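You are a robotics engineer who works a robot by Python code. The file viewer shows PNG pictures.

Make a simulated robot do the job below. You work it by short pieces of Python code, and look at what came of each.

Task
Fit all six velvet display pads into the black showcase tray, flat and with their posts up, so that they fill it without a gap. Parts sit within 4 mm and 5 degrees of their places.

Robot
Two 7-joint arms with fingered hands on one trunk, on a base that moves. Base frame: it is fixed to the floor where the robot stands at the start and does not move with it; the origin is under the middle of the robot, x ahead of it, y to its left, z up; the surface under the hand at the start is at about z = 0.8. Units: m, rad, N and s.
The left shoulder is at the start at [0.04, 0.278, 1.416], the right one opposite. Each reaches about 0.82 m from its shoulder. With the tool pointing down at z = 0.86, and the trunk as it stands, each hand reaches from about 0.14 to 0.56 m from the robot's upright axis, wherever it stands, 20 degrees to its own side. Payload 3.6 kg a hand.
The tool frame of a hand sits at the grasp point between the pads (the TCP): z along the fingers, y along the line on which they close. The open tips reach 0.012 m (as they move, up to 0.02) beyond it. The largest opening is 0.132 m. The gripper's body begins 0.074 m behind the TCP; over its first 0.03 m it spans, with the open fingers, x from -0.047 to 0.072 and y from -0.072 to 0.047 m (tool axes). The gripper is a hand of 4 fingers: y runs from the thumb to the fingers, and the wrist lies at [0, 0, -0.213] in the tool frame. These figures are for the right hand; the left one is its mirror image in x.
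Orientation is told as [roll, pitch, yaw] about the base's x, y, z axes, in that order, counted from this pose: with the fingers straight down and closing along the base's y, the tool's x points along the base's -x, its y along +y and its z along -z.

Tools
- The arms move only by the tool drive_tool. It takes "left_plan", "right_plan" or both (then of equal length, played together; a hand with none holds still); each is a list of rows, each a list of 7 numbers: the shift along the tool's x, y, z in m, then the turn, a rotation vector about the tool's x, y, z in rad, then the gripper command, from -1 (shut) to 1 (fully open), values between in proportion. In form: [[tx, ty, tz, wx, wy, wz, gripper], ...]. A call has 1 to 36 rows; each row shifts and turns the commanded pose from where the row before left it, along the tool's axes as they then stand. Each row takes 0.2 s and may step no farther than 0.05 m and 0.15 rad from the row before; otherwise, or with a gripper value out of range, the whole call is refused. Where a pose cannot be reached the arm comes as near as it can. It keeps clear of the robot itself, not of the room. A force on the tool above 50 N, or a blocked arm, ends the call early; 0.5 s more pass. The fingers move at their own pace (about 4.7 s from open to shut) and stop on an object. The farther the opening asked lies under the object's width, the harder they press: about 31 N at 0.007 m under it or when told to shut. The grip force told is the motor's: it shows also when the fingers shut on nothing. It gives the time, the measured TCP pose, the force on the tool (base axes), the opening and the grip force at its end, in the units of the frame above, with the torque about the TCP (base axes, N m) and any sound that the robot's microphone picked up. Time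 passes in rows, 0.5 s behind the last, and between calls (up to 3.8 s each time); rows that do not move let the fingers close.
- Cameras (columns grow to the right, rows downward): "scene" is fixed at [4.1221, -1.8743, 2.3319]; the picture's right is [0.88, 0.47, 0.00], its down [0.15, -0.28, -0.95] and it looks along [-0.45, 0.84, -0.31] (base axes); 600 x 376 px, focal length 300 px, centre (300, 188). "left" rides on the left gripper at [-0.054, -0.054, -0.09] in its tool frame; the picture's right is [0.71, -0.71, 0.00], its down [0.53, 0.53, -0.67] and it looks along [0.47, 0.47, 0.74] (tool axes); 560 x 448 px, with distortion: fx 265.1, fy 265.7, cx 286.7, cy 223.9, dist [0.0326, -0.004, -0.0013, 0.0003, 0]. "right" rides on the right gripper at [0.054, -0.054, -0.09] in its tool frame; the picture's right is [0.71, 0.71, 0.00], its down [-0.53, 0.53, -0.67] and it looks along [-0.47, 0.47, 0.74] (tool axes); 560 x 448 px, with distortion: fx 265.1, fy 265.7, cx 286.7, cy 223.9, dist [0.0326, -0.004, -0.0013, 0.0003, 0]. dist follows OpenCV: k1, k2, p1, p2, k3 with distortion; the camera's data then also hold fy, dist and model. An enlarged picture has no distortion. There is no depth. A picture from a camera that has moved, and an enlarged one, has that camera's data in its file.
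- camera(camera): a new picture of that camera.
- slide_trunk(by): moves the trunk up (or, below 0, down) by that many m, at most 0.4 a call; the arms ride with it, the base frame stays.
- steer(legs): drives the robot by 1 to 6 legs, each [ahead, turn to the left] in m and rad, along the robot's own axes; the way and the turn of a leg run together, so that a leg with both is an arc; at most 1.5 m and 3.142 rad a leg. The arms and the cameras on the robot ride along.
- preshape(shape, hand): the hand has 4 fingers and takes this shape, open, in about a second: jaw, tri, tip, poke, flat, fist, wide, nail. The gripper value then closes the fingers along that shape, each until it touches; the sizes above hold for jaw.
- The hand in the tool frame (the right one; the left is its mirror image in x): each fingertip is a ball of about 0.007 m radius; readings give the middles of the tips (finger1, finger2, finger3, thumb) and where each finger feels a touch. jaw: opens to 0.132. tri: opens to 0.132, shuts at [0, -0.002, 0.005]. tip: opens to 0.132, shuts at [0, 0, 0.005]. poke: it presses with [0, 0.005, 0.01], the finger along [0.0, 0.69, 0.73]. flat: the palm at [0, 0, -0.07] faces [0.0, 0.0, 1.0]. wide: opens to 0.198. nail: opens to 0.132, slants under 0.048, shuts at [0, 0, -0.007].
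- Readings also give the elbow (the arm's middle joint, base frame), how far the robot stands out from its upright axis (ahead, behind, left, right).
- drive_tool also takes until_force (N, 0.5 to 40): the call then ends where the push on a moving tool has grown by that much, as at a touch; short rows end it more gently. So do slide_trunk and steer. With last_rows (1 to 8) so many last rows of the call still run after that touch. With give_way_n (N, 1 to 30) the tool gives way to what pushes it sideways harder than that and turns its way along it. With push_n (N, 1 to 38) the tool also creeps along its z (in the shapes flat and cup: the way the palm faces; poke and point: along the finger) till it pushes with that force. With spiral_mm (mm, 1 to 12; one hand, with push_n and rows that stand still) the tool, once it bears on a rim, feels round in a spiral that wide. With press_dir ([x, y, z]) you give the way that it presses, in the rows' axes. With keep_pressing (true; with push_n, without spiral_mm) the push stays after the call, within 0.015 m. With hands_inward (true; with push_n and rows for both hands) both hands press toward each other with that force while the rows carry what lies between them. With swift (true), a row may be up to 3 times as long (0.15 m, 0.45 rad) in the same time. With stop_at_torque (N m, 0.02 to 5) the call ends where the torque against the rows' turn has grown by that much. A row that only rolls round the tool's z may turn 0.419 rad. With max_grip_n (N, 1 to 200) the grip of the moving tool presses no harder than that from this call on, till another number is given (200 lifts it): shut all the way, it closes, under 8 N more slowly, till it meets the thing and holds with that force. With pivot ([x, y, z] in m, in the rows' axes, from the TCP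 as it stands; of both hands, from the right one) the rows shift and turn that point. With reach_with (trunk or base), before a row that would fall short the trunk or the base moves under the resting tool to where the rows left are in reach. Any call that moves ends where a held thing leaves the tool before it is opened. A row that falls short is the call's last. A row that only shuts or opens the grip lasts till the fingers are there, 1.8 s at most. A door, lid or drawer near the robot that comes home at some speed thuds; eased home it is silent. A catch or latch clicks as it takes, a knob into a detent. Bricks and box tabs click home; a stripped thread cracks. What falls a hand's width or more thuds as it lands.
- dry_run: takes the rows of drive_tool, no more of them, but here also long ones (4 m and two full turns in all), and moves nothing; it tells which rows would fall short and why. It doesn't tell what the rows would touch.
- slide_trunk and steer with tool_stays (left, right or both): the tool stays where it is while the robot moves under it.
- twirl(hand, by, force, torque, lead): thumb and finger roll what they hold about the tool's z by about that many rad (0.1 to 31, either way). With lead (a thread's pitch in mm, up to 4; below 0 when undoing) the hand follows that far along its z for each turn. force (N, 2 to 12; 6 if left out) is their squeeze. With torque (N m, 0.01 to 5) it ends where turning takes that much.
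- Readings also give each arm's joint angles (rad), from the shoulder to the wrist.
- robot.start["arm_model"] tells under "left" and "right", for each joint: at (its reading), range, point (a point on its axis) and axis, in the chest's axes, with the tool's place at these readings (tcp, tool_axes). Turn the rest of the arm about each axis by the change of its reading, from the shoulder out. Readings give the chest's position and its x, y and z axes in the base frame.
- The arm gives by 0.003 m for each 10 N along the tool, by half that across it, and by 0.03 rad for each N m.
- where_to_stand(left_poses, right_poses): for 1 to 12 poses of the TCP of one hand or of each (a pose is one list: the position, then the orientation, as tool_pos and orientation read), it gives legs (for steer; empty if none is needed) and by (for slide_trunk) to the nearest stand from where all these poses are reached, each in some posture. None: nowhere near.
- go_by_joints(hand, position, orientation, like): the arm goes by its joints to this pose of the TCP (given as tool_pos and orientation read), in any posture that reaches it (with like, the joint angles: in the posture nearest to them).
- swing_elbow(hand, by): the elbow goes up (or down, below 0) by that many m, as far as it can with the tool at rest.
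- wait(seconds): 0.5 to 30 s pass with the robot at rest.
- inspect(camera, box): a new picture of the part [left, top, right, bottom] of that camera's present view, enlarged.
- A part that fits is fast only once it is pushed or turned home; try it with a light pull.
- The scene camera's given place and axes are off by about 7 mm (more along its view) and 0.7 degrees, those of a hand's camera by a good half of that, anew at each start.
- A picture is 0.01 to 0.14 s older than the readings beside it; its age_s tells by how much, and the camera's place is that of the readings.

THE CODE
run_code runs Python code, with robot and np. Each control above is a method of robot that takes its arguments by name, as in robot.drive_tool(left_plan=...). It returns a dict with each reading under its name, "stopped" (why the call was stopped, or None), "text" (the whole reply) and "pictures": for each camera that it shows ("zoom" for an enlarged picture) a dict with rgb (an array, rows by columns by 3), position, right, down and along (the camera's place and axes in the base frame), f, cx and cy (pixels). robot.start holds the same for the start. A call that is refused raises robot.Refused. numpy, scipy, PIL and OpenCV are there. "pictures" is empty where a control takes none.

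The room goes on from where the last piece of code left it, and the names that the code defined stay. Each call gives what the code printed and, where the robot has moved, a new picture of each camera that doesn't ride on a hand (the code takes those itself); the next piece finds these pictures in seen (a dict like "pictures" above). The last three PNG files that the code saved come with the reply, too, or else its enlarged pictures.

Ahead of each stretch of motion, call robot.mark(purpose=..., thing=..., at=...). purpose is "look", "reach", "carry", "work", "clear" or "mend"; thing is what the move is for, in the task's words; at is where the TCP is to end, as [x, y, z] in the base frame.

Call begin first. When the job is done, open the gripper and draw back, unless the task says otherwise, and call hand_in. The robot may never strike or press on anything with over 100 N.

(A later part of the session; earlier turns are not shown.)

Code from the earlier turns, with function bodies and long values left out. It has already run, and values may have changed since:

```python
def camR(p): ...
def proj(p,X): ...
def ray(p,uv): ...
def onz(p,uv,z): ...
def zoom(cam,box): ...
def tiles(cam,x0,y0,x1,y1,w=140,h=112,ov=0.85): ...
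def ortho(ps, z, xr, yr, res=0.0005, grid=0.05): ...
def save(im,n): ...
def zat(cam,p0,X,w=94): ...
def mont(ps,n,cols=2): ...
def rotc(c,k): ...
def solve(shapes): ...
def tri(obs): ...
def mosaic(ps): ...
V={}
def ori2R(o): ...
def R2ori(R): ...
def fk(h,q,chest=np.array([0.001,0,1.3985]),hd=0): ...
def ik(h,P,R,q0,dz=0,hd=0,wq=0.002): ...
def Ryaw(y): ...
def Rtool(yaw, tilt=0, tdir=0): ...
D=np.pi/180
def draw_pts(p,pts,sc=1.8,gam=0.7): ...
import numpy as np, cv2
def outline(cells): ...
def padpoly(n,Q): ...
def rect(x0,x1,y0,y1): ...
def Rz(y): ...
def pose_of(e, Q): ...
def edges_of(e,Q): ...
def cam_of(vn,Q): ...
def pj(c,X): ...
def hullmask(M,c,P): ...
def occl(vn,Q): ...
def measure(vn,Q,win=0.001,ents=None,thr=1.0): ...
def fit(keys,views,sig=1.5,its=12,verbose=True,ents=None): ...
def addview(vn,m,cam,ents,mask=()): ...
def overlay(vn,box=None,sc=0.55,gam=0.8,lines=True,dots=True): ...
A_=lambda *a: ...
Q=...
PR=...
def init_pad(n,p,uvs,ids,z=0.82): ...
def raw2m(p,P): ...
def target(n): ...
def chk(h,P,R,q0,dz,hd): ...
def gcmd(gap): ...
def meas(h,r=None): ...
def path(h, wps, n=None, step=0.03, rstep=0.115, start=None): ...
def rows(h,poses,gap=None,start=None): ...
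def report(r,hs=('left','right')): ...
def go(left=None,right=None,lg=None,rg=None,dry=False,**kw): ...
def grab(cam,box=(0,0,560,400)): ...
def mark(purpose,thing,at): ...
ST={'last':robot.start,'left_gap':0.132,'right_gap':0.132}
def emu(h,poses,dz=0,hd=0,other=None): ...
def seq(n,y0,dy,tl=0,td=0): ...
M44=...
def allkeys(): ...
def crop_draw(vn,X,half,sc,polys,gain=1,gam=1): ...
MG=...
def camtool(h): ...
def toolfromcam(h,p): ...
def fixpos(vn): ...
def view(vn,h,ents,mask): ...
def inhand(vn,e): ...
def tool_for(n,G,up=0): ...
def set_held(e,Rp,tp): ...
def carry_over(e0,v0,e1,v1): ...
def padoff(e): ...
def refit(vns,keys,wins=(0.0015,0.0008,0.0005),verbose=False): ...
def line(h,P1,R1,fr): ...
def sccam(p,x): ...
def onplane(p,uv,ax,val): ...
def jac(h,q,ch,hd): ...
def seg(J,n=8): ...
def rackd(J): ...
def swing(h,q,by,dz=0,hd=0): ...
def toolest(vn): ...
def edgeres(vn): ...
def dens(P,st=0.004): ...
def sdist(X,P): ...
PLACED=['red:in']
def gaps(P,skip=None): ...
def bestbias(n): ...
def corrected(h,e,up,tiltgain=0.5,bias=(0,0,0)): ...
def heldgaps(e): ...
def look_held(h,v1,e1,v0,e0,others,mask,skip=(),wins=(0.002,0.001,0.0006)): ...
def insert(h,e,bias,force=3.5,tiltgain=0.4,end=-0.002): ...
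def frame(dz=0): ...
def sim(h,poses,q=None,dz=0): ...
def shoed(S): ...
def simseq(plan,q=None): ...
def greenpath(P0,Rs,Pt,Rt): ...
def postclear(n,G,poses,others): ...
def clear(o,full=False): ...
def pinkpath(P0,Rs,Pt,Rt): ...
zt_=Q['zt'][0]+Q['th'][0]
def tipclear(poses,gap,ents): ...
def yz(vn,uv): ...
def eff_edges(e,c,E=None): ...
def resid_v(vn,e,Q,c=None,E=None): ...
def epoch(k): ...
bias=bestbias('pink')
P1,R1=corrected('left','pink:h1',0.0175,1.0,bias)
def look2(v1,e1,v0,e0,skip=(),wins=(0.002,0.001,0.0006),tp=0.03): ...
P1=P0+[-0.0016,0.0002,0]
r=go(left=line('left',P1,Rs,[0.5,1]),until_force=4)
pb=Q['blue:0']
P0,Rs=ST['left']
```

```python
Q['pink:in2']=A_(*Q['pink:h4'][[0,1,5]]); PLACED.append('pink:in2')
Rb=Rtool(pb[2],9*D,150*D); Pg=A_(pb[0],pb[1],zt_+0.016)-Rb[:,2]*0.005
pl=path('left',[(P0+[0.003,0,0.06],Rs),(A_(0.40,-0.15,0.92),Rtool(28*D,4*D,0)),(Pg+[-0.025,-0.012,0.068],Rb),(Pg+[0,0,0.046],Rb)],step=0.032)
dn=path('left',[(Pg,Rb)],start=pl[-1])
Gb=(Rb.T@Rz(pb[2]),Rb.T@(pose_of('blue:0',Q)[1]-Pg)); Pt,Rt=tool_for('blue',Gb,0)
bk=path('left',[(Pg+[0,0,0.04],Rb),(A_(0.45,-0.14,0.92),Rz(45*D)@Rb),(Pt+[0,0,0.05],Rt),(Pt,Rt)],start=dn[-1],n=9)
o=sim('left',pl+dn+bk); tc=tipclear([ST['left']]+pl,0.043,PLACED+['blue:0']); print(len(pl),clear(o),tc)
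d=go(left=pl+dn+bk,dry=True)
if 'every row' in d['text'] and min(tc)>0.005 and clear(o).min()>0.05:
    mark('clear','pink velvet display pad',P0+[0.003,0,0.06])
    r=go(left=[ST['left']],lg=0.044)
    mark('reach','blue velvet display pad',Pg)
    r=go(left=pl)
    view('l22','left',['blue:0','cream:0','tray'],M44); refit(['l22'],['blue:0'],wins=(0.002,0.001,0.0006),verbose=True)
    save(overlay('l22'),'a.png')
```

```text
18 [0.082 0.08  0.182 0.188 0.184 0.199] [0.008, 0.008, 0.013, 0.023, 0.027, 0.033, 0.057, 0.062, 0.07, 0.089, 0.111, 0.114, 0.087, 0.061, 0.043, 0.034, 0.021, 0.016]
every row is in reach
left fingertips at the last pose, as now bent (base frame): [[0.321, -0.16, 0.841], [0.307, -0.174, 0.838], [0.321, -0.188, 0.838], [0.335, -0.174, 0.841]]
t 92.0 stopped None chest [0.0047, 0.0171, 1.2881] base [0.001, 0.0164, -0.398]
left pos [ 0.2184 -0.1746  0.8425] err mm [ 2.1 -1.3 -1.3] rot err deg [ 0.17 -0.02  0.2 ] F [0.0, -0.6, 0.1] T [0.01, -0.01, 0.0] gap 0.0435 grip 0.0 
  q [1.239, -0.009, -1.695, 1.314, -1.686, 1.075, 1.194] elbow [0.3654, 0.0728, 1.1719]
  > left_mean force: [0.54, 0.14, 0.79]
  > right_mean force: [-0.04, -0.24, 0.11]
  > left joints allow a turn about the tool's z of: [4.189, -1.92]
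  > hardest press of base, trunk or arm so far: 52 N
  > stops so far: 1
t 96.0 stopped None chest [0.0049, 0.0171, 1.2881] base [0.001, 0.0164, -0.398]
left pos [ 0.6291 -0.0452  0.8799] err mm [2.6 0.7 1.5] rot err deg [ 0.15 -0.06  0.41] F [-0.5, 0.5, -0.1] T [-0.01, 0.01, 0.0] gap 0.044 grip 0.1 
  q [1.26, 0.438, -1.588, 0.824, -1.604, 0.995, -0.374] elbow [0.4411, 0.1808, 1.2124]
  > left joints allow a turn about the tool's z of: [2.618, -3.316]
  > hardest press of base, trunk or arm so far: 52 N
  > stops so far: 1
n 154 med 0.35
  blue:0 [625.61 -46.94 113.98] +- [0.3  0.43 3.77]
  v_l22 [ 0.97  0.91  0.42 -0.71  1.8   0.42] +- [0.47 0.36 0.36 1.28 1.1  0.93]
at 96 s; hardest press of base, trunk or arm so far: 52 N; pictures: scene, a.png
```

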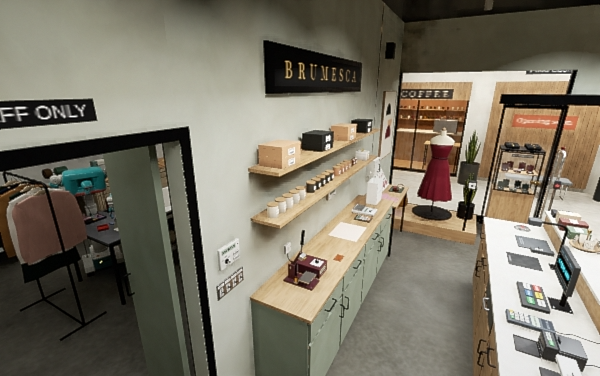

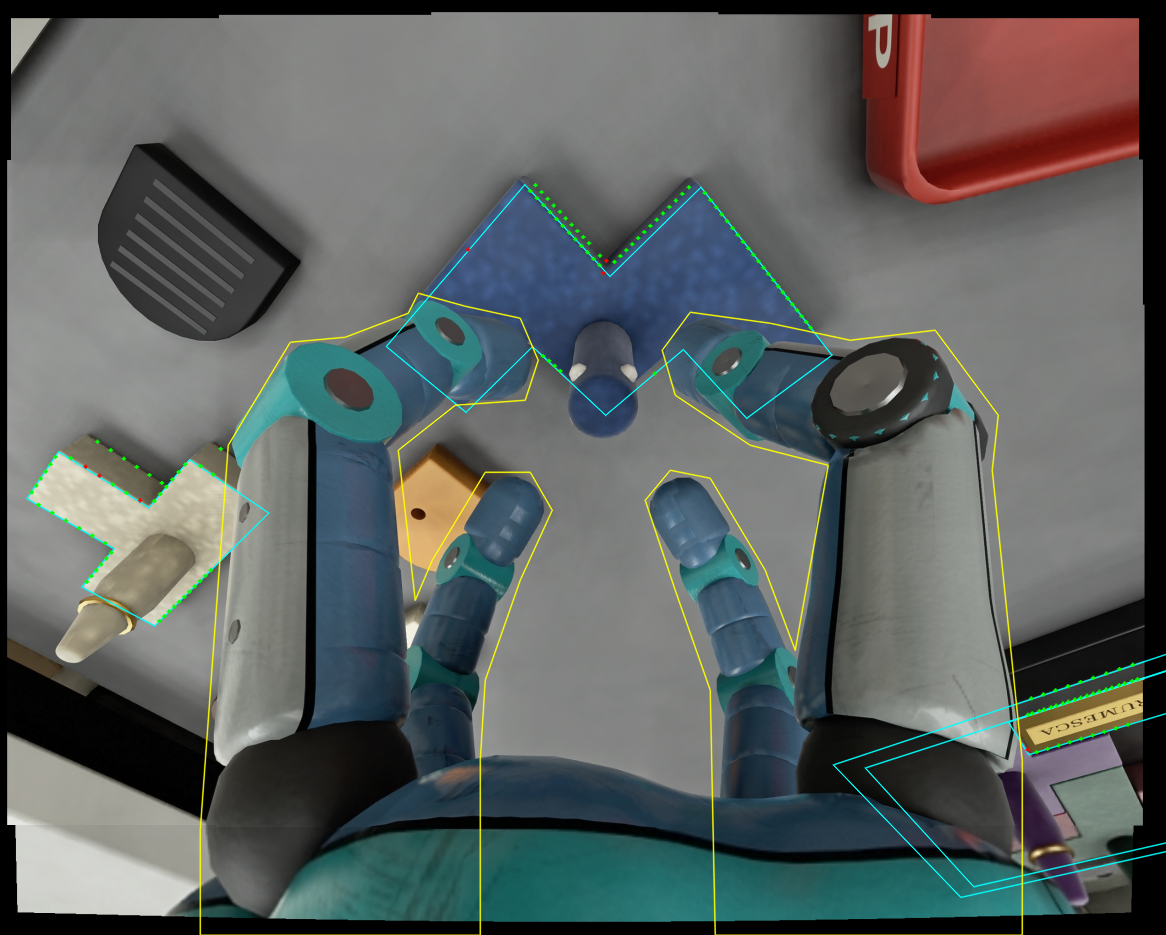

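```python
def grasp(n,vn,v2,others,force=16):
    p=Q[n+':0']; Pe,Re=toolest(vn); goal=A_(p[0],p[1],Q['zt'][0]+Q['th'][0]+0.016)-Re[:,2]*0.005; print(Pe,goal)
    r=go(left=path('left',[(ST['left'][0]+goal-Pe,ST['left'][1])],n=5),lg=[0.044,0.044,0.035,0.035,0.035])
    if r['stopped'] or np.linalg.norm(meas('left')[0]-goal)>0.004: print('not closed'); return
    r=go(left=[ST['left']]*2,lg=0.0,max_grip_n=force)
    Q[n+':1']=p.copy(); view(v2,'left',[n+':1']+others,MG)
    refit([v2],[n+':1'],wins=(0.003,0.002,0.001,0.0006),verbose=True); edgeres(v2)
    save(overlay(v2),'a.png')
grasp('blue','l22','l23',['cream:0','tray'])
```

```text
[ 0.6274 -0.0451  0.8803] [ 0.6249 -0.0466  0.8325]
t 97.4 stopped None chest [0.0049, 0.0169, 1.2881] base [0.001, 0.0164, -0.398]
left pos [ 0.6245 -0.0456  0.8315] err mm [0.5 1.8 0.8] rot err deg [-0.11  0.14  0.32] F [-0.4, -0.6, 0.9] T [0.03, -0.02, -0.01] gap 0.0341 grip 0.1 
  q [1.178, 0.309, -1.581, 0.6, -1.593, 0.934, -0.487] elbow [0.4219, 0.1545, 1.1778]
  > left joints allow a turn about the tool's z of: [2.443, -3.491]
  > hardest press of base, trunk or arm so far: 52 N
  > stops so far: 1
t 99.2 stopped None chest [0.005, 0.0171, 1.2881] base [0.001, 0.0164, -0.398]
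left pos [ 0.6245 -0.0454  0.8313] err mm [0.5 2.  0.6] rot err deg [0.25 0.02 0.31] F [-0.4, 0.5, -0.2] T [0.01, 0.01, 0.0] gap 0.0155 grip 16.5 
  q [1.178, 0.311, -1.581, 0.6, -1.593, 0.932, -0.485] elbow [0.4174, 0.1545, 1.1781]
  > left_mean force: [0.07, 0.34, 0.3]
  > left_touch: [[-0.0101, -0.0012, 0.0036], [-0.0004, 0.008, 0.0053], [0.0089, -0.0007, 0.0046], [-0.0011, -0.0093, 0.0036]]
  > right_mean force: [0.04, 0.01, 0.21]
  > left joints allow a turn about the tool's z of: [2.443, -3.491]
  > hardest press of base, trunk or arm so far: 52 N
  > stops so far: 1
n 154 med 0.19
  blue:1 [626.57 -47.57 122.66] +- [0.26 0.42 2.11]
  v_l23 [ 0.47  0.32  0.67 -0.27  0.93  0.01] +- [0.43 0.34 0.33 1.33 1.2  1.17]
blue:1 0t-y n26 -0.1px w0.8 | 1t+x n13 -1.0px w0.3 | 2t-y n13 0.1px w0.3 | 3t+x n26 -0.2px w0.8 | 4t+y n3 1.3px w0.9 | 9t-x n1 1.7px w0.9 | 11b+x n13 0.4px w0.8 | 12b-y n13 0.3px w0.7
cream:0 0t-y n6 1.3px w0.4 | 1t+x n6 0.7px w1.0 | 2t-y n1 -0.8px w0.4 | 7t-x n20 0.0px w1.0 | 8b-y n6 0.1px w1.0 | 10b-y n3 -0.5px w1.0
tray 5t+x n4 0.4px w0.4
at 99 s; hardest press of base, trunk or arm so far: 52 N; pictures: scene, a.png
```

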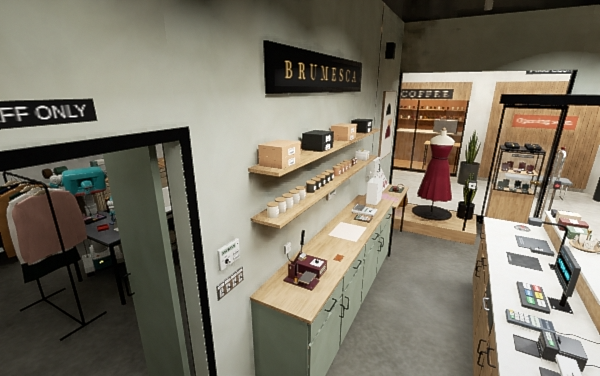

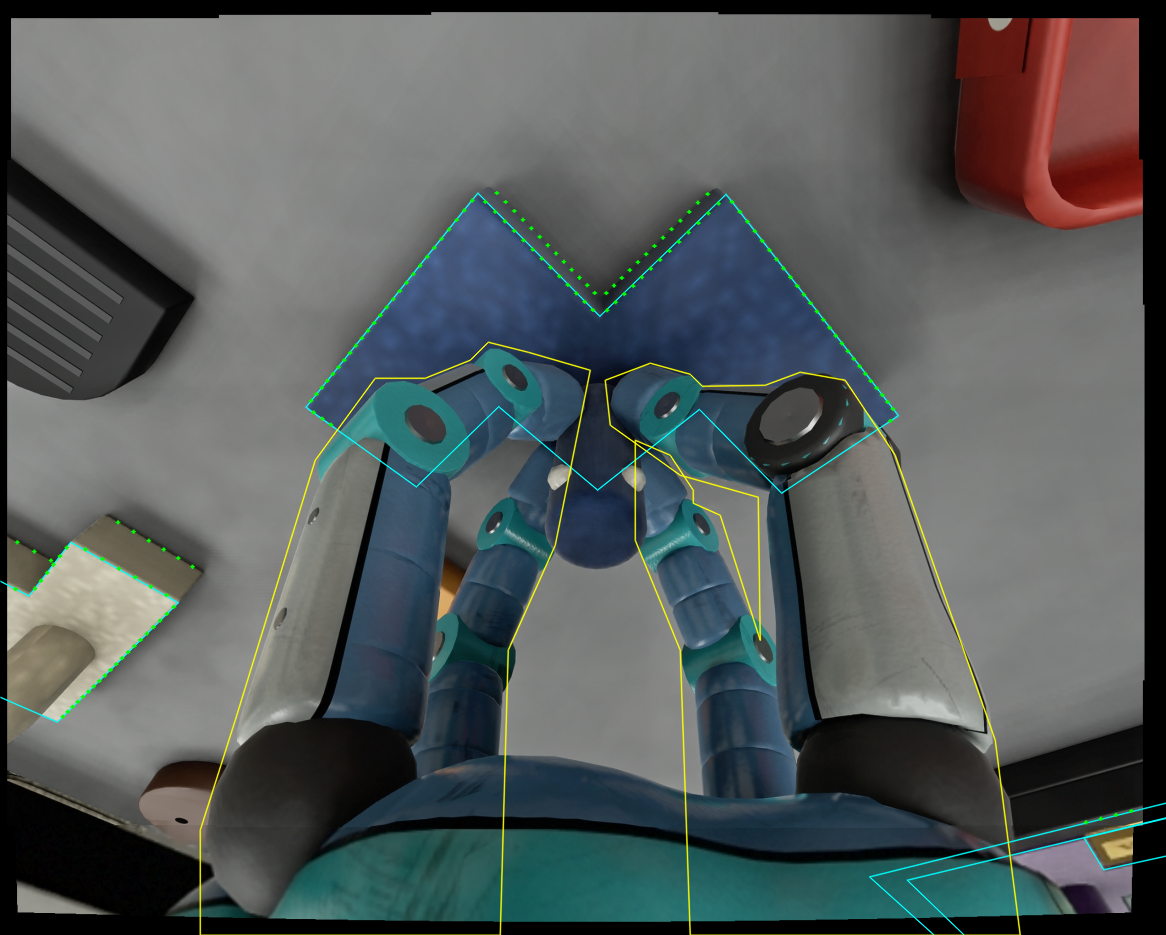

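```python
G=inhand('l23','blue:1'); Pt,Rt=tool_for('blue',G,0.025); P0,Rs=ST['left']
pl=path('left',[(P0+[-0.005,-0.002,0.035],Rs),(A_(0.47,-0.125,0.895),Rz(45*D)@Rs),(Pt+[0.025,-0.001,0.018],Rz(-3*D)@Rt),(Pt,Rt)])
o=sim('left',pl); pc=postclear('blue',G,pl,PLACED+['cream:0']); print(len(pl),clear(o),pc,o[-1][0])
d=go(left=pl+[(Pt-[0,0,0.028],Rt)],dry=True)
if 'every row' in d['text'] and clear(o).min()>0.05 and pc>0.005:
    mark('carry','blue velvet display pad',tool_for('blue',G)[0])
    r=go(left=pl)
    epoch(3)
    look2('l24','blue:h1','l23','blue:1',tp=0.08)
    save(overlay('l24',gam=0.6),'a.png')
```

```text
17 [0.091 0.088 0.177 0.187 0.186 0.2  ] 0.0309 [ 1.3176 -0.0406 -1.6578  1.1588 -1.8151  1.3253  1.9305]
every row is in reach
left fingertips at the last pose, as now bent (base frame): [[0.319, -0.161, 0.837], [0.308, -0.175, 0.834], [0.319, -0.187, 0.835], [0.333, -0.175, 0.837]]
t 103.1 stopped None chest [0.0048, 0.0171, 1.2881] base [0.001, 0.0164, -0.398]
left pos [ 0.3198 -0.1754  0.8711] err mm [2.2 0.3 2.7] rot err deg [ 0.06 -0.17  0.24] F [0.0, 0.4, -0.2] T [-0.01, 0.02, 0.01] gap 0.015 grip 15.9 
  q [1.323, -0.03, -1.646, 1.178, -1.824, 1.337, 1.943] elbow [0.3643, 0.0572, 1.1935]
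  > left_touch: [[-0.0095, -0.0011, 0.0042], [-0.001, 0.0079, 0.0064], [0.0082, -0.0007, 0.0045], [-0.0013, -0.011, 0.0045]]
  > left joints allow a turn about the tool's z of: [4.887, -1.047]
  > hardest press of base, trunk or arm so far: 52 N
  > stops so far: 1
n 391 med 0.29
  blue:h1 [ 322.05 -172.93  852.08   13.85  -16.56 1571.47] +- [ 0.11  0.13  0.33 17.69 16.63  2.07]
  v_l24 [-0.32  0.2   0.38 -0.26  0.07  0.58] +- [0.21 0.24 0.13 1.2  1.06 0.92]
 moved in hand [  0.2   0.4   0.2  13.  -14.1  -2.5]
blue:h1 off mm [ 2.08  0.96 28.39] rot deg [ 0.79 -0.95  0.02] corner range [ 2.3  1.1 27.8] [ 2.3  1.2 29.4]
 gaps {'wall': -0.93, 'plate': -0.83, 'red:in3': 32.91, 'purple:in3': -0.9, 'green:in3': 0.37, 'pink:in3': 3.42}
blue:h1 0t+x n26 -0.2px w0.8 | 1t+y n13 -0.1px w0.2 | 2t+x n13 0.7px w0.2 | 3t+y n26 0.1px w0.8 | 4t-x n3 0.9px w0.9 | 9t-y n1 -0.0px w0.9 | 11b+y n13 -0.2px w0.8 | 12b+x n13 0.4px w0.8
tray 2t+y n2 -0.1px w0.5 | 3t+x n12 2.2px w0.4 | 4t-y n10 -0.2px w1.0 | 5t+x n22 0.2px w0.9 | 7t-x n12 -0.1px w1.0 | 8p-y n6 -0.8px w0.8 | 9p+x n8 -0.9px w0.8 | 10p+y n1 -2.9px w0.8 | 11p-x n13 1.3px w0.9
red:in3 1t-x n9 0.3px w1.0 | 2t-y n13 0.3px w0.3 | 3t+x n12 1.0px w0.3 | 4t-y n7 3.1px w0.3
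purple:in3 1t+y n7 2.4px w0.9 | 2t-x n13 0.3px w0.9 | 3t-y n13 0.8px w0.3 | 4t-x n12 -1.4px w0.9 | 6t+x n12 3.9px w0.3 | 7t-y n4 5.2px w0.3
green:in3 0t+y n27 -0.1px w1.0 | 1t+x n8 0.5px w0.3 | 3t-x n8 0.3px w1.0 | 4t-y n19 2.3px w0.4 | 5t+x n12 -0.2px w0.3
pink:in3 0t-x n3 1.9px w1.0 | 5t+y n18 0.7px w1.0
at 103 s; hardest press of base, trunk or arm so far: 52 N; pictures: scene, a.png
```

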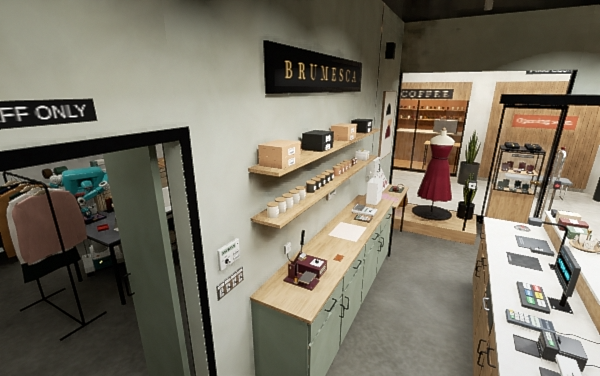

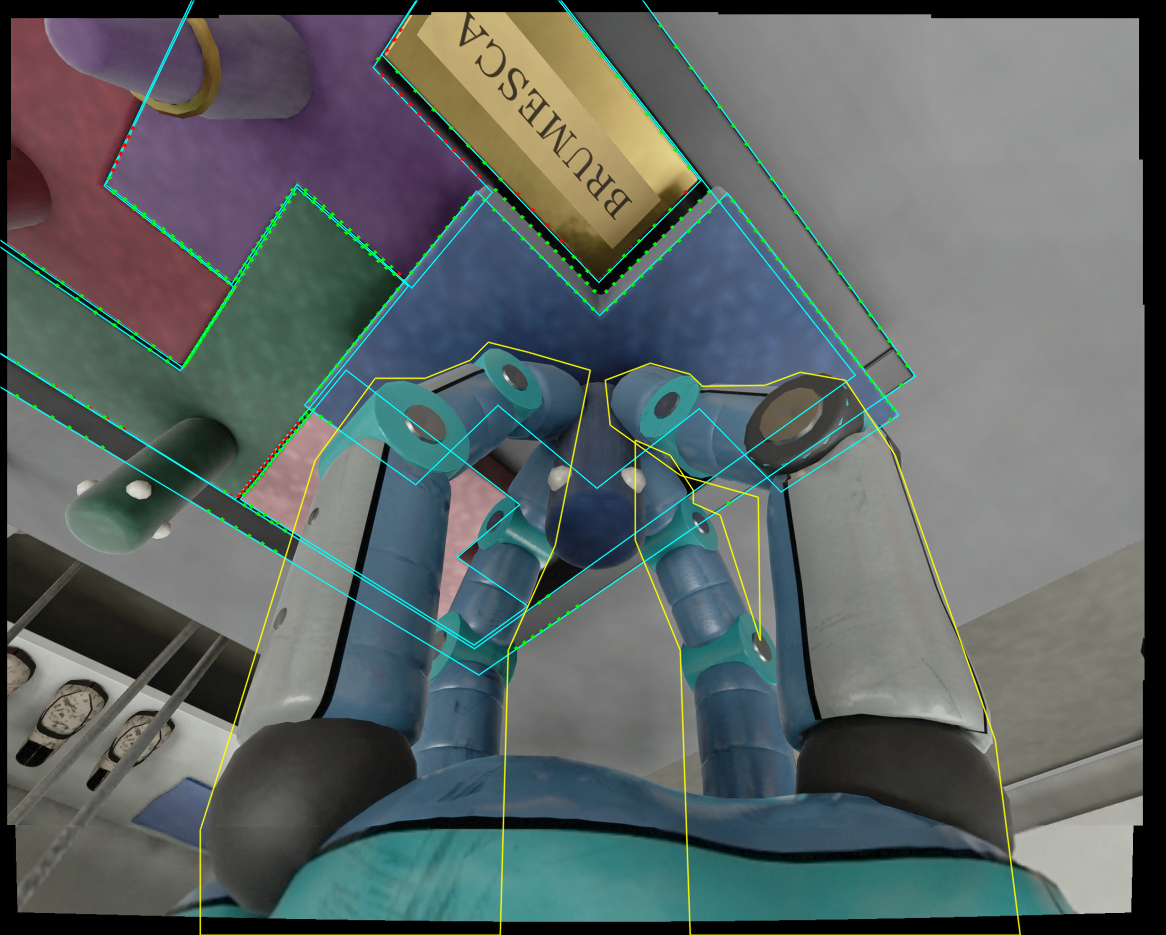

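```python
refit(['l24'],['blue:h1']+PLACED,wins=(0.0008,0.0006),verbose=True)
for e in PLACED: padoff(e)
bias=bestbias('blue')
P1,R1=corrected('left','blue:h1',0.017,0.7,bias)
r=go(left=path('left',[(P1,R1)],n=3),until_force=3)
look2('l25','blue:h2','l24','blue:h1')
save(overlay('l25',(300,0,1900,1200),0.75,0.6),'a.png')
```

```text
n 390 med 0.3
  blue:h1 [ 322.09 -173.01  851.98   13.9   -16.06 1571.43] +- [ 0.12  0.2   0.35 17.69 16.63  2.16]
  red:in3 [ 251.58  -39.83 3134.36] +- [0.31 0.32 7.34]
  purple:in3 [  318.44   -72.76 -1576.17] +- [0.17 0.29 4.37]
  green:in3 [ 217.11 -106.09 3143.45] +- [0.26 0.27 3.28]
  pink:in3 [  218.13  -173.72 -1567.13] +- [0.5  0.24 6.66]
  v_l24 [-0.18  0.13  0.47 -0.56 -0.32  0.39] +- [0.25 0.26 0.2  1.28 1.11 1.13]
red:in3 off mm [-0.52 -1.57  0.  ] rot deg [ 0.    0.   -0.43] corner range [-0.9 -2.2  0. ] [-0.4 -1.4  0. ]
purple:in3 off mm [-1.5  -0.61  0.  ] rot deg [ 0.    0.   -0.33] corner range [-1.8 -0.9  0. ] [-1.2 -0.3  0. ]
green:in3 off mm [-1.1   0.01  0.  ] rot deg [0.   0.   0.09] corner range [-1.2 -0.   0. ] [-1.1  0.1  0. ]
pink:in3 off mm [-0.1   0.21  0.  ] rot deg [0.   0.   0.19] corner range [-0.3  0.2  0. ] [0.1 0.4 0. ]
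bias [-0.   -0.36  0.  ] {'wall': 0.94, 'plate': 1.41, 'red:in3': 33.93, 'purple:in3': 0.94, 'green:in3': 1.74, 'pink:in3': 1.44}
blue:h1 off mm [ 2.12  0.89 28.29] rot deg [ 0.8  -0.92  0.02] corner range [ 2.3  1.1 27.7] [ 2.4  1.1 29.3]
t 104.2 stopped None chest [0.0048, 0.0171, 1.2881] base [0.001, 0.0164, -0.398]
left pos [ 0.3174 -0.1767  0.8588] err mm [1.7 0.  1.7] rot err deg [-0.02  0.21  0.21] F [0.0, 0.4, -1.1] T [-0.01, 0.02, 0.0] gap 0.015 grip 16.2 
  q [1.297, -0.04, -1.653, 1.145, -1.826, 1.311, 1.916] elbow [0.3578, 0.0586, 1.1893]
  > left_touch: [[-0.0098, -0.0008, 0.0027], [-0.0003, 0.0079, 0.0061], [0.0086, -0.0012, 0.0053], [-0.0009, -0.0097, 0.0038]]
  > left joints allow a turn about the tool's z of: [4.887, -1.047]
  > hardest press of base, trunk or arm so far: 52 N
  > stops so far: 1
n 384 med 0.24
  blue:h2 [ 320.14 -174.12  840.73   10.      1.68 1572.3 ] +- [ 0.11  0.13  0.29 14.1  13.57  2.15]
  v_l25 [-0.11  0.17 -0.57 -0.43 -0.6   0.46] +- [0.2  0.23 0.11 1.17 1.05 0.9 ]
 moved in hand [ 0.2 -0.   0.3  5.4 -1.6  1.2]
blue:h2 off mm [ 0.16 -0.23 17.04] rot deg [0.57 0.1  0.07] corner range [ 0.1 -0.2 16.5] [ 0.2 -0.  17.6]
 gaps {'wall': 1.18, 'plate': 1.08, 'red:in3': 33.74, 'purple:in3': 0.66, 'green:in3': 1.53, 'pink:in3': 1.56}
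blue:h2 0t+x n26 0.2px w0.8 | 1t+y n13 0.6px w0.2 | 2t+x n13 -0.0px w0.2 | 3t+y n26 0.1px w0.8 | 4t-x n3 -0.3px w0.9 | 9t-y n2 -0.5px w0.9 | 11b+y n13 -0.2px w0.8 | 12b+x n13 -0.2px w0.8
tray 2t+y n5 -0.4px w0.4 | 3t+x n10 2.6px w0.4 | 4t-y n13 -0.2px w1.0 | 5t+x n20 0.2px w0.8 | 7t-x n10 -0.5px w1.0 | 8p-y n1 -5.6px w0.8 | 9p+x n7 -1.4px w0.7 | 11p-x n13 -2.9px w0.8
red:in3 1t-x n7 0.1px w0.9 | 2t-y n13 -0.6px w0.3 | 3t+x n12 2.0px w0.3 | 4t-y n7 2.2px w0.3
purple:in3 1t+y n6 0.6px w0.8 | 2t-x n13 0.6px w0.9 | 3t-y n13 3.2px w0.3 | 4t-x n13 -0.1px w0.8 | 6t+x n13 2.2px w0.3 | 7t-y n2 3.5px w0.2
green:in3 0t+y n27 0.2px w0.9 | 1t+x n7 1.5px w0.3 | 3t-x n5 0.0px w1.0 | 4t-y n21 2.1px w0.4 | 5t+x n13 0.4px w0.3
pink:in3 0t-x n4 0.2px w1.0 | 5t+y n20 0.1px w1.0
at 104 s; hardest press of base, trunk or arm so far: 52 N; pictures: scene, a.png
```

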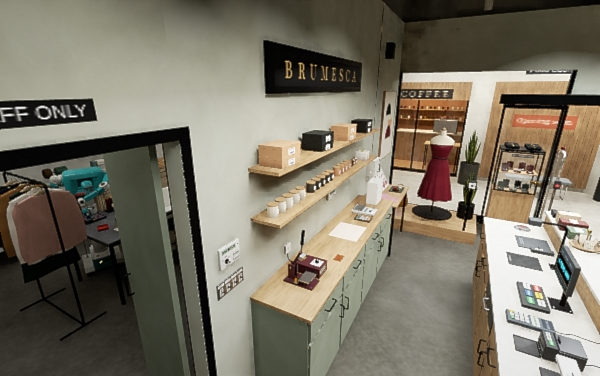

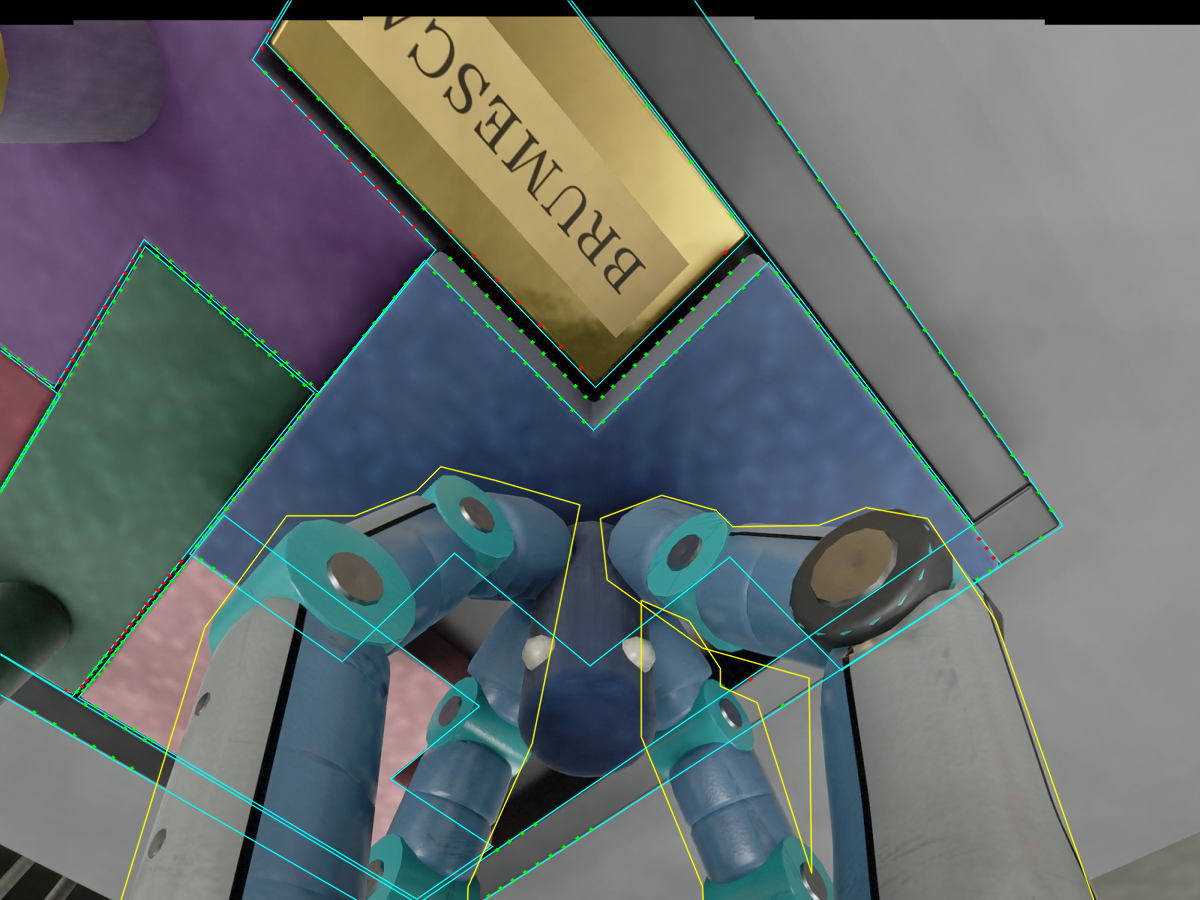

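```python
r=insert('left','blue:h2',A_(0.00015,-0.00035,0))
look2('l26','blue:h3','l25','blue:h2',skip=[('blue:h3',k) for k in range(10,20)])
save(overlay('l26',(300,0,1900,1200),0.75,0.6,lines=False),'a.png')
```

```text
blue:h2 off mm [ 0.16 -0.23 17.04] rot deg [0.57 0.1  0.07] corner range [ 0.1 -0.2 16.5] [ 0.2 -0.  17.6]
t 106.4 stopped stopped in row 8 (left hand): the force on the tool changed by as much as was asked; the commanded pose now lies on the row's line, as far along as the tool got chest [0.0048, 0.0172, 1.2881] base [0.001, 0.0164, -0.398]
left pos [ 0.3176 -0.1775  0.8423] err mm [0. 0. 0.] rot err deg [0. 0. 0.] F [0.0, 0.1, -0.5] T [0.0, -0.02, 0.01] gap 0.0154 grip 16.2 
  q [1.267, -0.061, -1.674, 1.1, -1.847, 1.279, 1.906] elbow [0.3528, 0.0546, 1.1784]
  > left_touch: [[-0.0097, -0.0007, 0.0041], [-0.0012, 0.0079, 0.0048], [0.0084, -0.0018, 0.0049], [-0.0013, -0.0103, 0.0043]]
  > left joints allow a turn about the tool's z of: [4.887, -1.222]
  > hardest press of base, trunk or arm so far: 52 N
  > stops so far: 1
  > stopped in row 8 (left hand): the force on the tool changed by as much as was asked; the commanded pose now lies on the row's line, as far along as the tool got
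n 399 med 0.34
  blue:h3 [ 319.44 -174.72  824.11   -2.67    4.58 1572.03] +- [ 0.12  0.13  0.32 14.93 14.36  2.69]
  v_l26 [-0.91  0.32  0.22  0.2   0.27 -1.17] +- [0.19 0.2  0.09 1.13 1.04 0.85]
 moved in hand [-0.1 -0.   0.4 -5.1  6.   0.4]
blue:h3 off mm [-0.54 -0.83  0.42] rot deg [-0.15  0.26  0.05] corner range [-0.6 -0.9  0.1] [-0.5 -0.8  0.6]
 gaps {'wall': 0.46, 'plate': 1.86, 'red:in3': 34.44, 'purple:in3': 1.43, 'green:in3': 2.28, 'pink:in3': 0.82}
blue:h3 0t+x n26 -0.0px w0.8 | 1t+y n13 0.0px w0.2 | 2t+x n13 1.3px w0.2 | 3t+y n26 -0.0px w0.8 | 4t-x n3 0.2px w0.9 | 9t-y n2 0.3px w0.9
tray 1t-x n18 -3.7px w0.2 | 2t+y n14 -2.0px w0.4 | 3t+x n8 0.1px w0.4 | 4t-y n18 -0.1px w1.0 | 5t+x n20 0.0px w0.7 | 7t-x n8 -0.1px w1.0 | 9p+x n6 -1.2px w0.6 | 11p-x n6 1.0px w0.7
red:in3 1t-x n8 -0.1px w0.9 | 2t-y n13 -0.8px w0.3 | 3t+x n11 2.1px w0.2
purple:in3 2t-x n11 0.3px w0.8 | 3t-y n13 4.0px w0.3 | 4t-x n13 -0.3px w0.7 | 5t-y n13 1.6px w0.2 | 6t+x n13 3.6px w0.2
green:in3 0t+y n27 0.2px w0.8 | 1t+x n8 2.1px w0.3 | 3t-x n3 0.2px w1.0 | 4t-y n40 2.3px w0.3 | 5t+x n13 1.6px w0.3
pink:in3 0t-x n5 1.0px w1.0 | 2t+x n1 2.0px w0.4 | 5t+y n26 0.6px w1.0
at 106 s; hardest press of base, trunk or arm so far: 52 N; pictures: scene, a.png
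```

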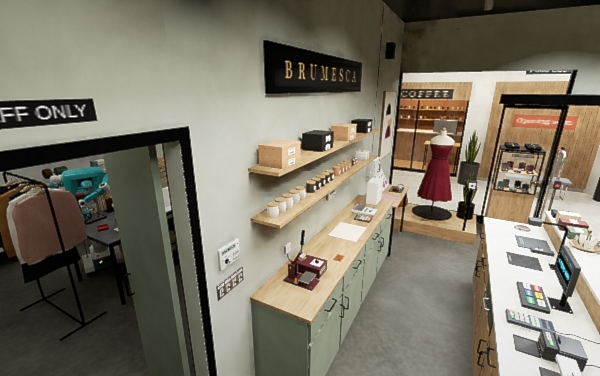

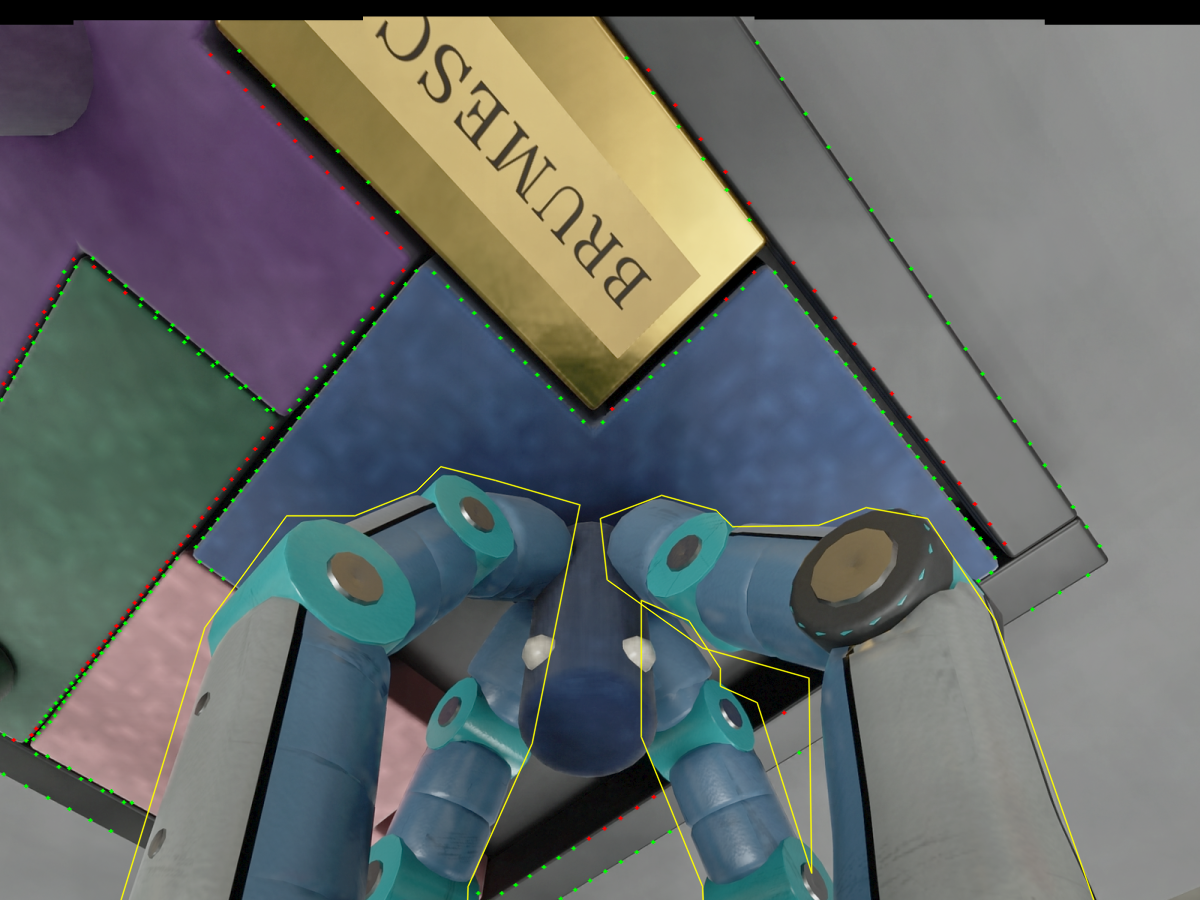

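```python
P0,Rs=ST['left']; P1=P0+[0.0015,0.0013,-0.0003]
mark('work','blue velvet display pad',P1)
r=go(left=line('left',P1,Rs,[0.5,1]),until_force=4)
if r['stopped']: ST['left']=(P1,Rs)
look2('l27','blue:h4','l26','blue:h3',skip=[('blue:h4',k) for k in range(10,20)])
save(overlay('l27',(300,0,1900,1200),0.5,0.6,lines=False,dots=False),'a.png')
Q['blue:in3']=A_(*Q['blue:h4'][[0,1,5]]); PLACED.append('blue:in3')
pc_=Q['cream:0']; P0,Rs=ST['left']
def creamplan(tl,td=150):
    Rb=Rtool(pc_[2],tl*D,td*D); Pg=A_(pc_[0],pc_[1],zt_+0.016)-Rb[:,2]*0.005
    pl=path('left',[(P0+[-0.001,-0.002,0.055],Rs),(A_(0.47,-0.09,0.925),Rtool(55*D)),(Pg+[-0.018,-0.03,0.074],Rz(4*D)@Rb),(Pg+[0,0,0.052],Rb)],step=0.032)
    dn=path('left',[(Pg,Rb)],start=pl[-1])
    Gb=(Rb.T@Rz(pc_[2]),Rb.T@(pose_of('cream:0',Q)[1]-Pg)); Pt,Rt=tool_for('cream',Gb,-0.004)
    bk=path('left',[(Pg+[0,0,0.04],Rb),(A_(0.48,-0.08,0.93),Rz(45*D)@Rb),(Pt+[0,0,0.08],Rt),(Pt,Rt)],start=dn[-1],n=11)
    return Rb,Pg,pl,dn,bk
for tl in (0,3):
    Rb,Pg,pl,dn,bk=creamplan(tl); o=sim('left',pl+dn+bk); print(tl,len(pl),o[len(pl+dn)-1][0],o[-1][0],max(x[2] for x in o),clear(o)); go(left=pl+dn+bk,dry=True)
print(tipclear([ST['left']]+pl,0.043,PLACED+['cream:0']))
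```

```text
t 107.3 stopped None chest [0.0047, 0.0171, 1.2881] base [0.001, 0.0164, -0.398]
left pos [ 0.3168 -0.1749  0.8417] err mm [-0.3  0.6 -0.3] rot err deg [-0.31  0.07  0.26] F [-0.8, -0.6, 1.3] T [-0.03, 0.04, 0.01] gap 0.0155 grip 15.9 
  q [1.267, -0.058, -1.674, 1.105, -1.847, 1.278, 1.906] elbow [0.3529, 0.0566, 1.1777]
  > left_touch: [[-0.0097, -0.0007, 0.0045], [-0.0015, 0.0075, 0.0051], [0.0088, -0.0014, 0.0049], [-0.0012, -0.0101, 0.004]]
  > left joints allow a turn about the tool's z of: [4.887, -1.222]
  > hardest press of base, trunk or arm so far: 52 N
  > stops so far: 1
n 385 med 0.36
  blue:h4 [ 319.47 -173.8   823.86   -9.48   12.78 1573.39] +- [ 0.12  0.13  0.32 14.84 14.4   2.77]
  v_l27 [ 0.1   0.52 -0.27 -0.35 -0.04  0.3 ] +- [0.19 0.2  0.1  1.14 1.06 0.89]
 moved in hand [-0.1 -0.2  0.  -6.1  7.1  0.6]
blue:h4 off mm [-0.5   0.09  0.17] rot deg [-0.54  0.73  0.13] corner range [-0.8 -0.1 -0.6] [-0.6  0.1  0.6]
 gaps {'wall': 1.31, 'plate': 0.97, 'red:in3': 33.68, 'purple:in3': 0.58, 'green:in3': 1.5, 'pink:in3': 0.73}
blue:h4 0t+x n26 -0.0px w0.8 | 1t+y n13 1.3px w0.2 | 2t+x n13 -0.1px w0.2 | 3t+y n26 0.1px w0.8 | 4t-x n3 0.1px w0.9 | 9t-y n2 0.1px w0.9
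tray 1t-x n16 -4.1px w0.2 | 2t+y n15 -1.8px w0.4 | 3t+x n8 0.3px w0.3 | 4t-y n17 -0.3px w1.0 | 5t+x n20 0.2px w0.7 | 7t-x n8 -0.3px w1.0 | 9p+x n6 -1.7px w0.6 | 11p-x n6 1.6px w0.7
red:in3 1t-x n8 -0.1px w0.9 | 2t-y n13 -0.5px w0.3 | 3t+x n10 1.8px w0.3
purple:in3 2t-x n12 0.5px w0.8 | 3t-y n13 4.0px w0.3 | 4t-x n13 -0.1px w0.8 | 6t+x n13 3.1px w0.2 | 7t-y n1 5.4px w0.2
green:in3 0t+y n27 0.1px w0.8 | 1t+x n8 2.3px w0.3 | 3t-x n2 0.0px w1.0 | 4t-y n40 2.2px w0.3 | 5t+x n13 1.3px w0.3
pink:in3 0t-x n5 1.0px w1.0 | 1t-y n1 0.5px w1.0 | 2t+x n1 1.9px w0.4 | 5t+y n26 0.7px w1.0
0 20 [ 1.0634  0.6437 -1.491   0.6449 -1.467   1.0594 -0.9194] [ 1.2458 -0.1053 -1.6535  1.0659 -1.8315  1.171   1.8933] 0.0001285983711636619 [0.086 0.106 0.157 0.143 0.129 0.199]
every row is in reach
left fingertips at the last pose, as now bent (base frame): [[0.287, -0.194, 0.834], [0.276, -0.208, 0.834], [0.287, -0.219, 0.834], [0.301, -0.208, 0.835]]
3 20 [ 1.0556  0.7069 -1.5093  0.7707 -1.4956  0.9858 -0.8455] [ 1.2438 -0.1469 -1.6453  1.0117 -1.8446  1.2263  1.8835] 0.00010645303147352175 [0.088 0.108 0.148 0.137 0.129 0.199]
left hand would fall short: row 35 (row 35: the arm would meet the robot's body; short by 0.007 m and 0.0 rad; the last pose is in reach with the trunk moved by -0.05 m; with reach_with the robot looks for a place from which the rows are in reach)
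left fingertips at the last pose, as now bent (base frame): [[0.287, -0.194, 0.835], [0.276, -0.208, 0.834], [0.287, -0.219, 0.834], [0.301, -0.208, 0.836]]
[0.009, 0.009, 0.012, 0.025, 0.028, 0.038, 0.059, 0.083, 0.108, 0.133, 0.153, 0.168, 0.143, 0.117, 0.09, 0.066, 0.043, 0.028, 0.019, 0.019]
at 107 s; hardest press of base, trunk or arm so far: 52 N; pictures: scene, a.png
```

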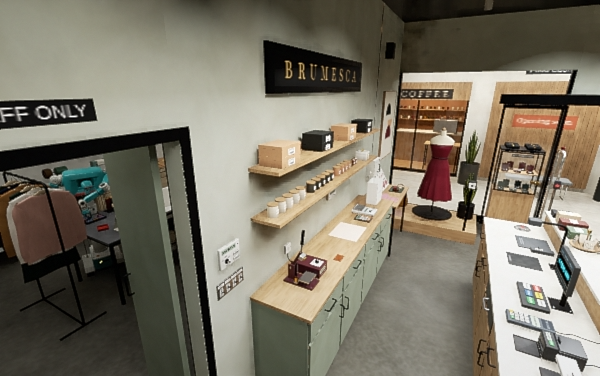

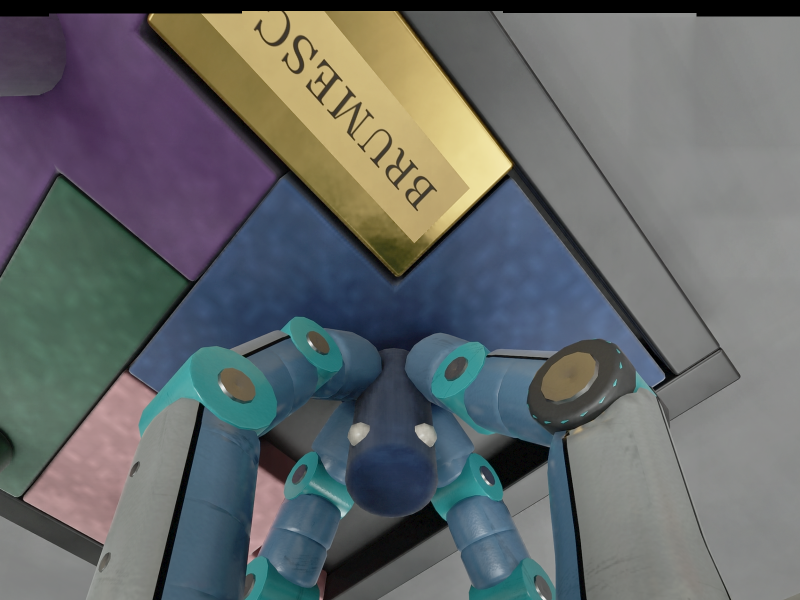

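```python
for tl,td in ((0,0),(3,0),(3,45),(4,20)):
    Rb,Pg,pl,dn,bk=creamplan(tl,td); o=sim('left',pl+dn); print(tl,td,o[-1][0][3])
    for ex in ([0,-0.005,-0.005],[0,-0.012,-0.008]):
        b2=bk[:-1]+[(bk[-1][0]+ex,bk[-1][1])]
        print('   ',robot.dry_run(left_plan=rows('left',pl+dn+b2))['text'].split('\n')[0][:110])
```

```text
0 0 0.6448525157193938
    every row is in reach
    left hand would fall short: row 35 (row 35: the arm would meet the robot's body; short by 0.011 m and 0.0 rad;
3 0 0.4537729271765356
    every row is in reach
    every row is in reach
3 45 0.5485273078445889
    every row is in reach
    every row is in reach
4 20 0.40351369787384944
    every row is in reach
    every row is in reach
at 107 s; hardest press of base, trunk or arm so far: 52 N; pictures: scene
```

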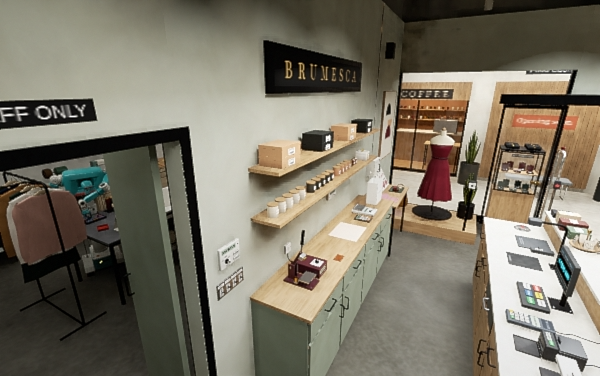

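```python
P0=ST['left'][0]+[0.001,0,0]
Rb,Pg,pl,dn,bk=creamplan(3,45)
mark('clear','blue velvet display pad',P0+[0,0,0.055])
r=go(left=[(P0,Rs)]*3,lg=[0,0,0.044])
Rb,Pg,pl,dn,bk=creamplan(3,45)
mark('reach','cream velvet display pad',Pg)
r=go(left=pl)
view('l28','left',['cream:0','tray'],M44); refit(['l28'],['cream:0'],wins=(0.003,0.002,0.001,0.0006),verbose=True)
save(overlay('l28'),'a.png')
```

```text
t 109.0 stopped None chest [0.0048, 0.0171, 1.2881] base [0.001, 0.0164, -0.398]
left pos [ 0.3191 -0.1755  0.8415] err mm [ 1.  -0.  -0.5] rot err deg [-0.19  0.02  0.25] F [0.2, 0.0, -0.5] T [-0.02, 0.01, -0.02] gap 0.0446 grip 0.1 
  q [1.265, -0.058, -1.676, 1.098, -1.848, 1.276, 1.901] elbow [0.3529, 0.0566, 1.1777]
  > left_mean force: [-0.49, -0.2, 1.19]
  > right_mean force: [-0.07, 0.07, 0.11]
  > left joints allow a turn about the tool's z of: [4.887, -1.222]
  > hardest press of base, trunk or arm so far: 52 N
  > stops so far: 1
t 113.4 stopped None chest [0.0049, 0.0171, 1.2881] base [0.001, 0.0164, -0.398]
left pos [0.6663 0.151  0.8845] err mm [0.6 1.3 0. ] rot err deg [0.02 0.03 0.2 ] F [-0.3, -0.8, 0.3] T [0.02, -0.03, 0.02] gap 0.0447 grip 0.1 
  q [1.119, 0.792, -1.45, 0.85, -1.449, 1.147, -0.86] elbow [0.4466, 0.2973, 1.2171]
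  > left joints allow a turn about the tool's z of: [2.094, -3.84]
  > hardest press of base, trunk or arm so far: 52 N
  > stops so far: 1
n 138 med 0.16
  cream:0 [666.59 149.09  69.8 ] +- [0.75 0.75 2.68]
  v_l28 [ 0.    0.02 -0.02  0.02  0.01  0.01] +- [0.7  0.55 0.51 1.45 1.49 1.49]
at 113 s; hardest press of base, trunk or arm so far: 52 N; pictures: scene, a.png
```

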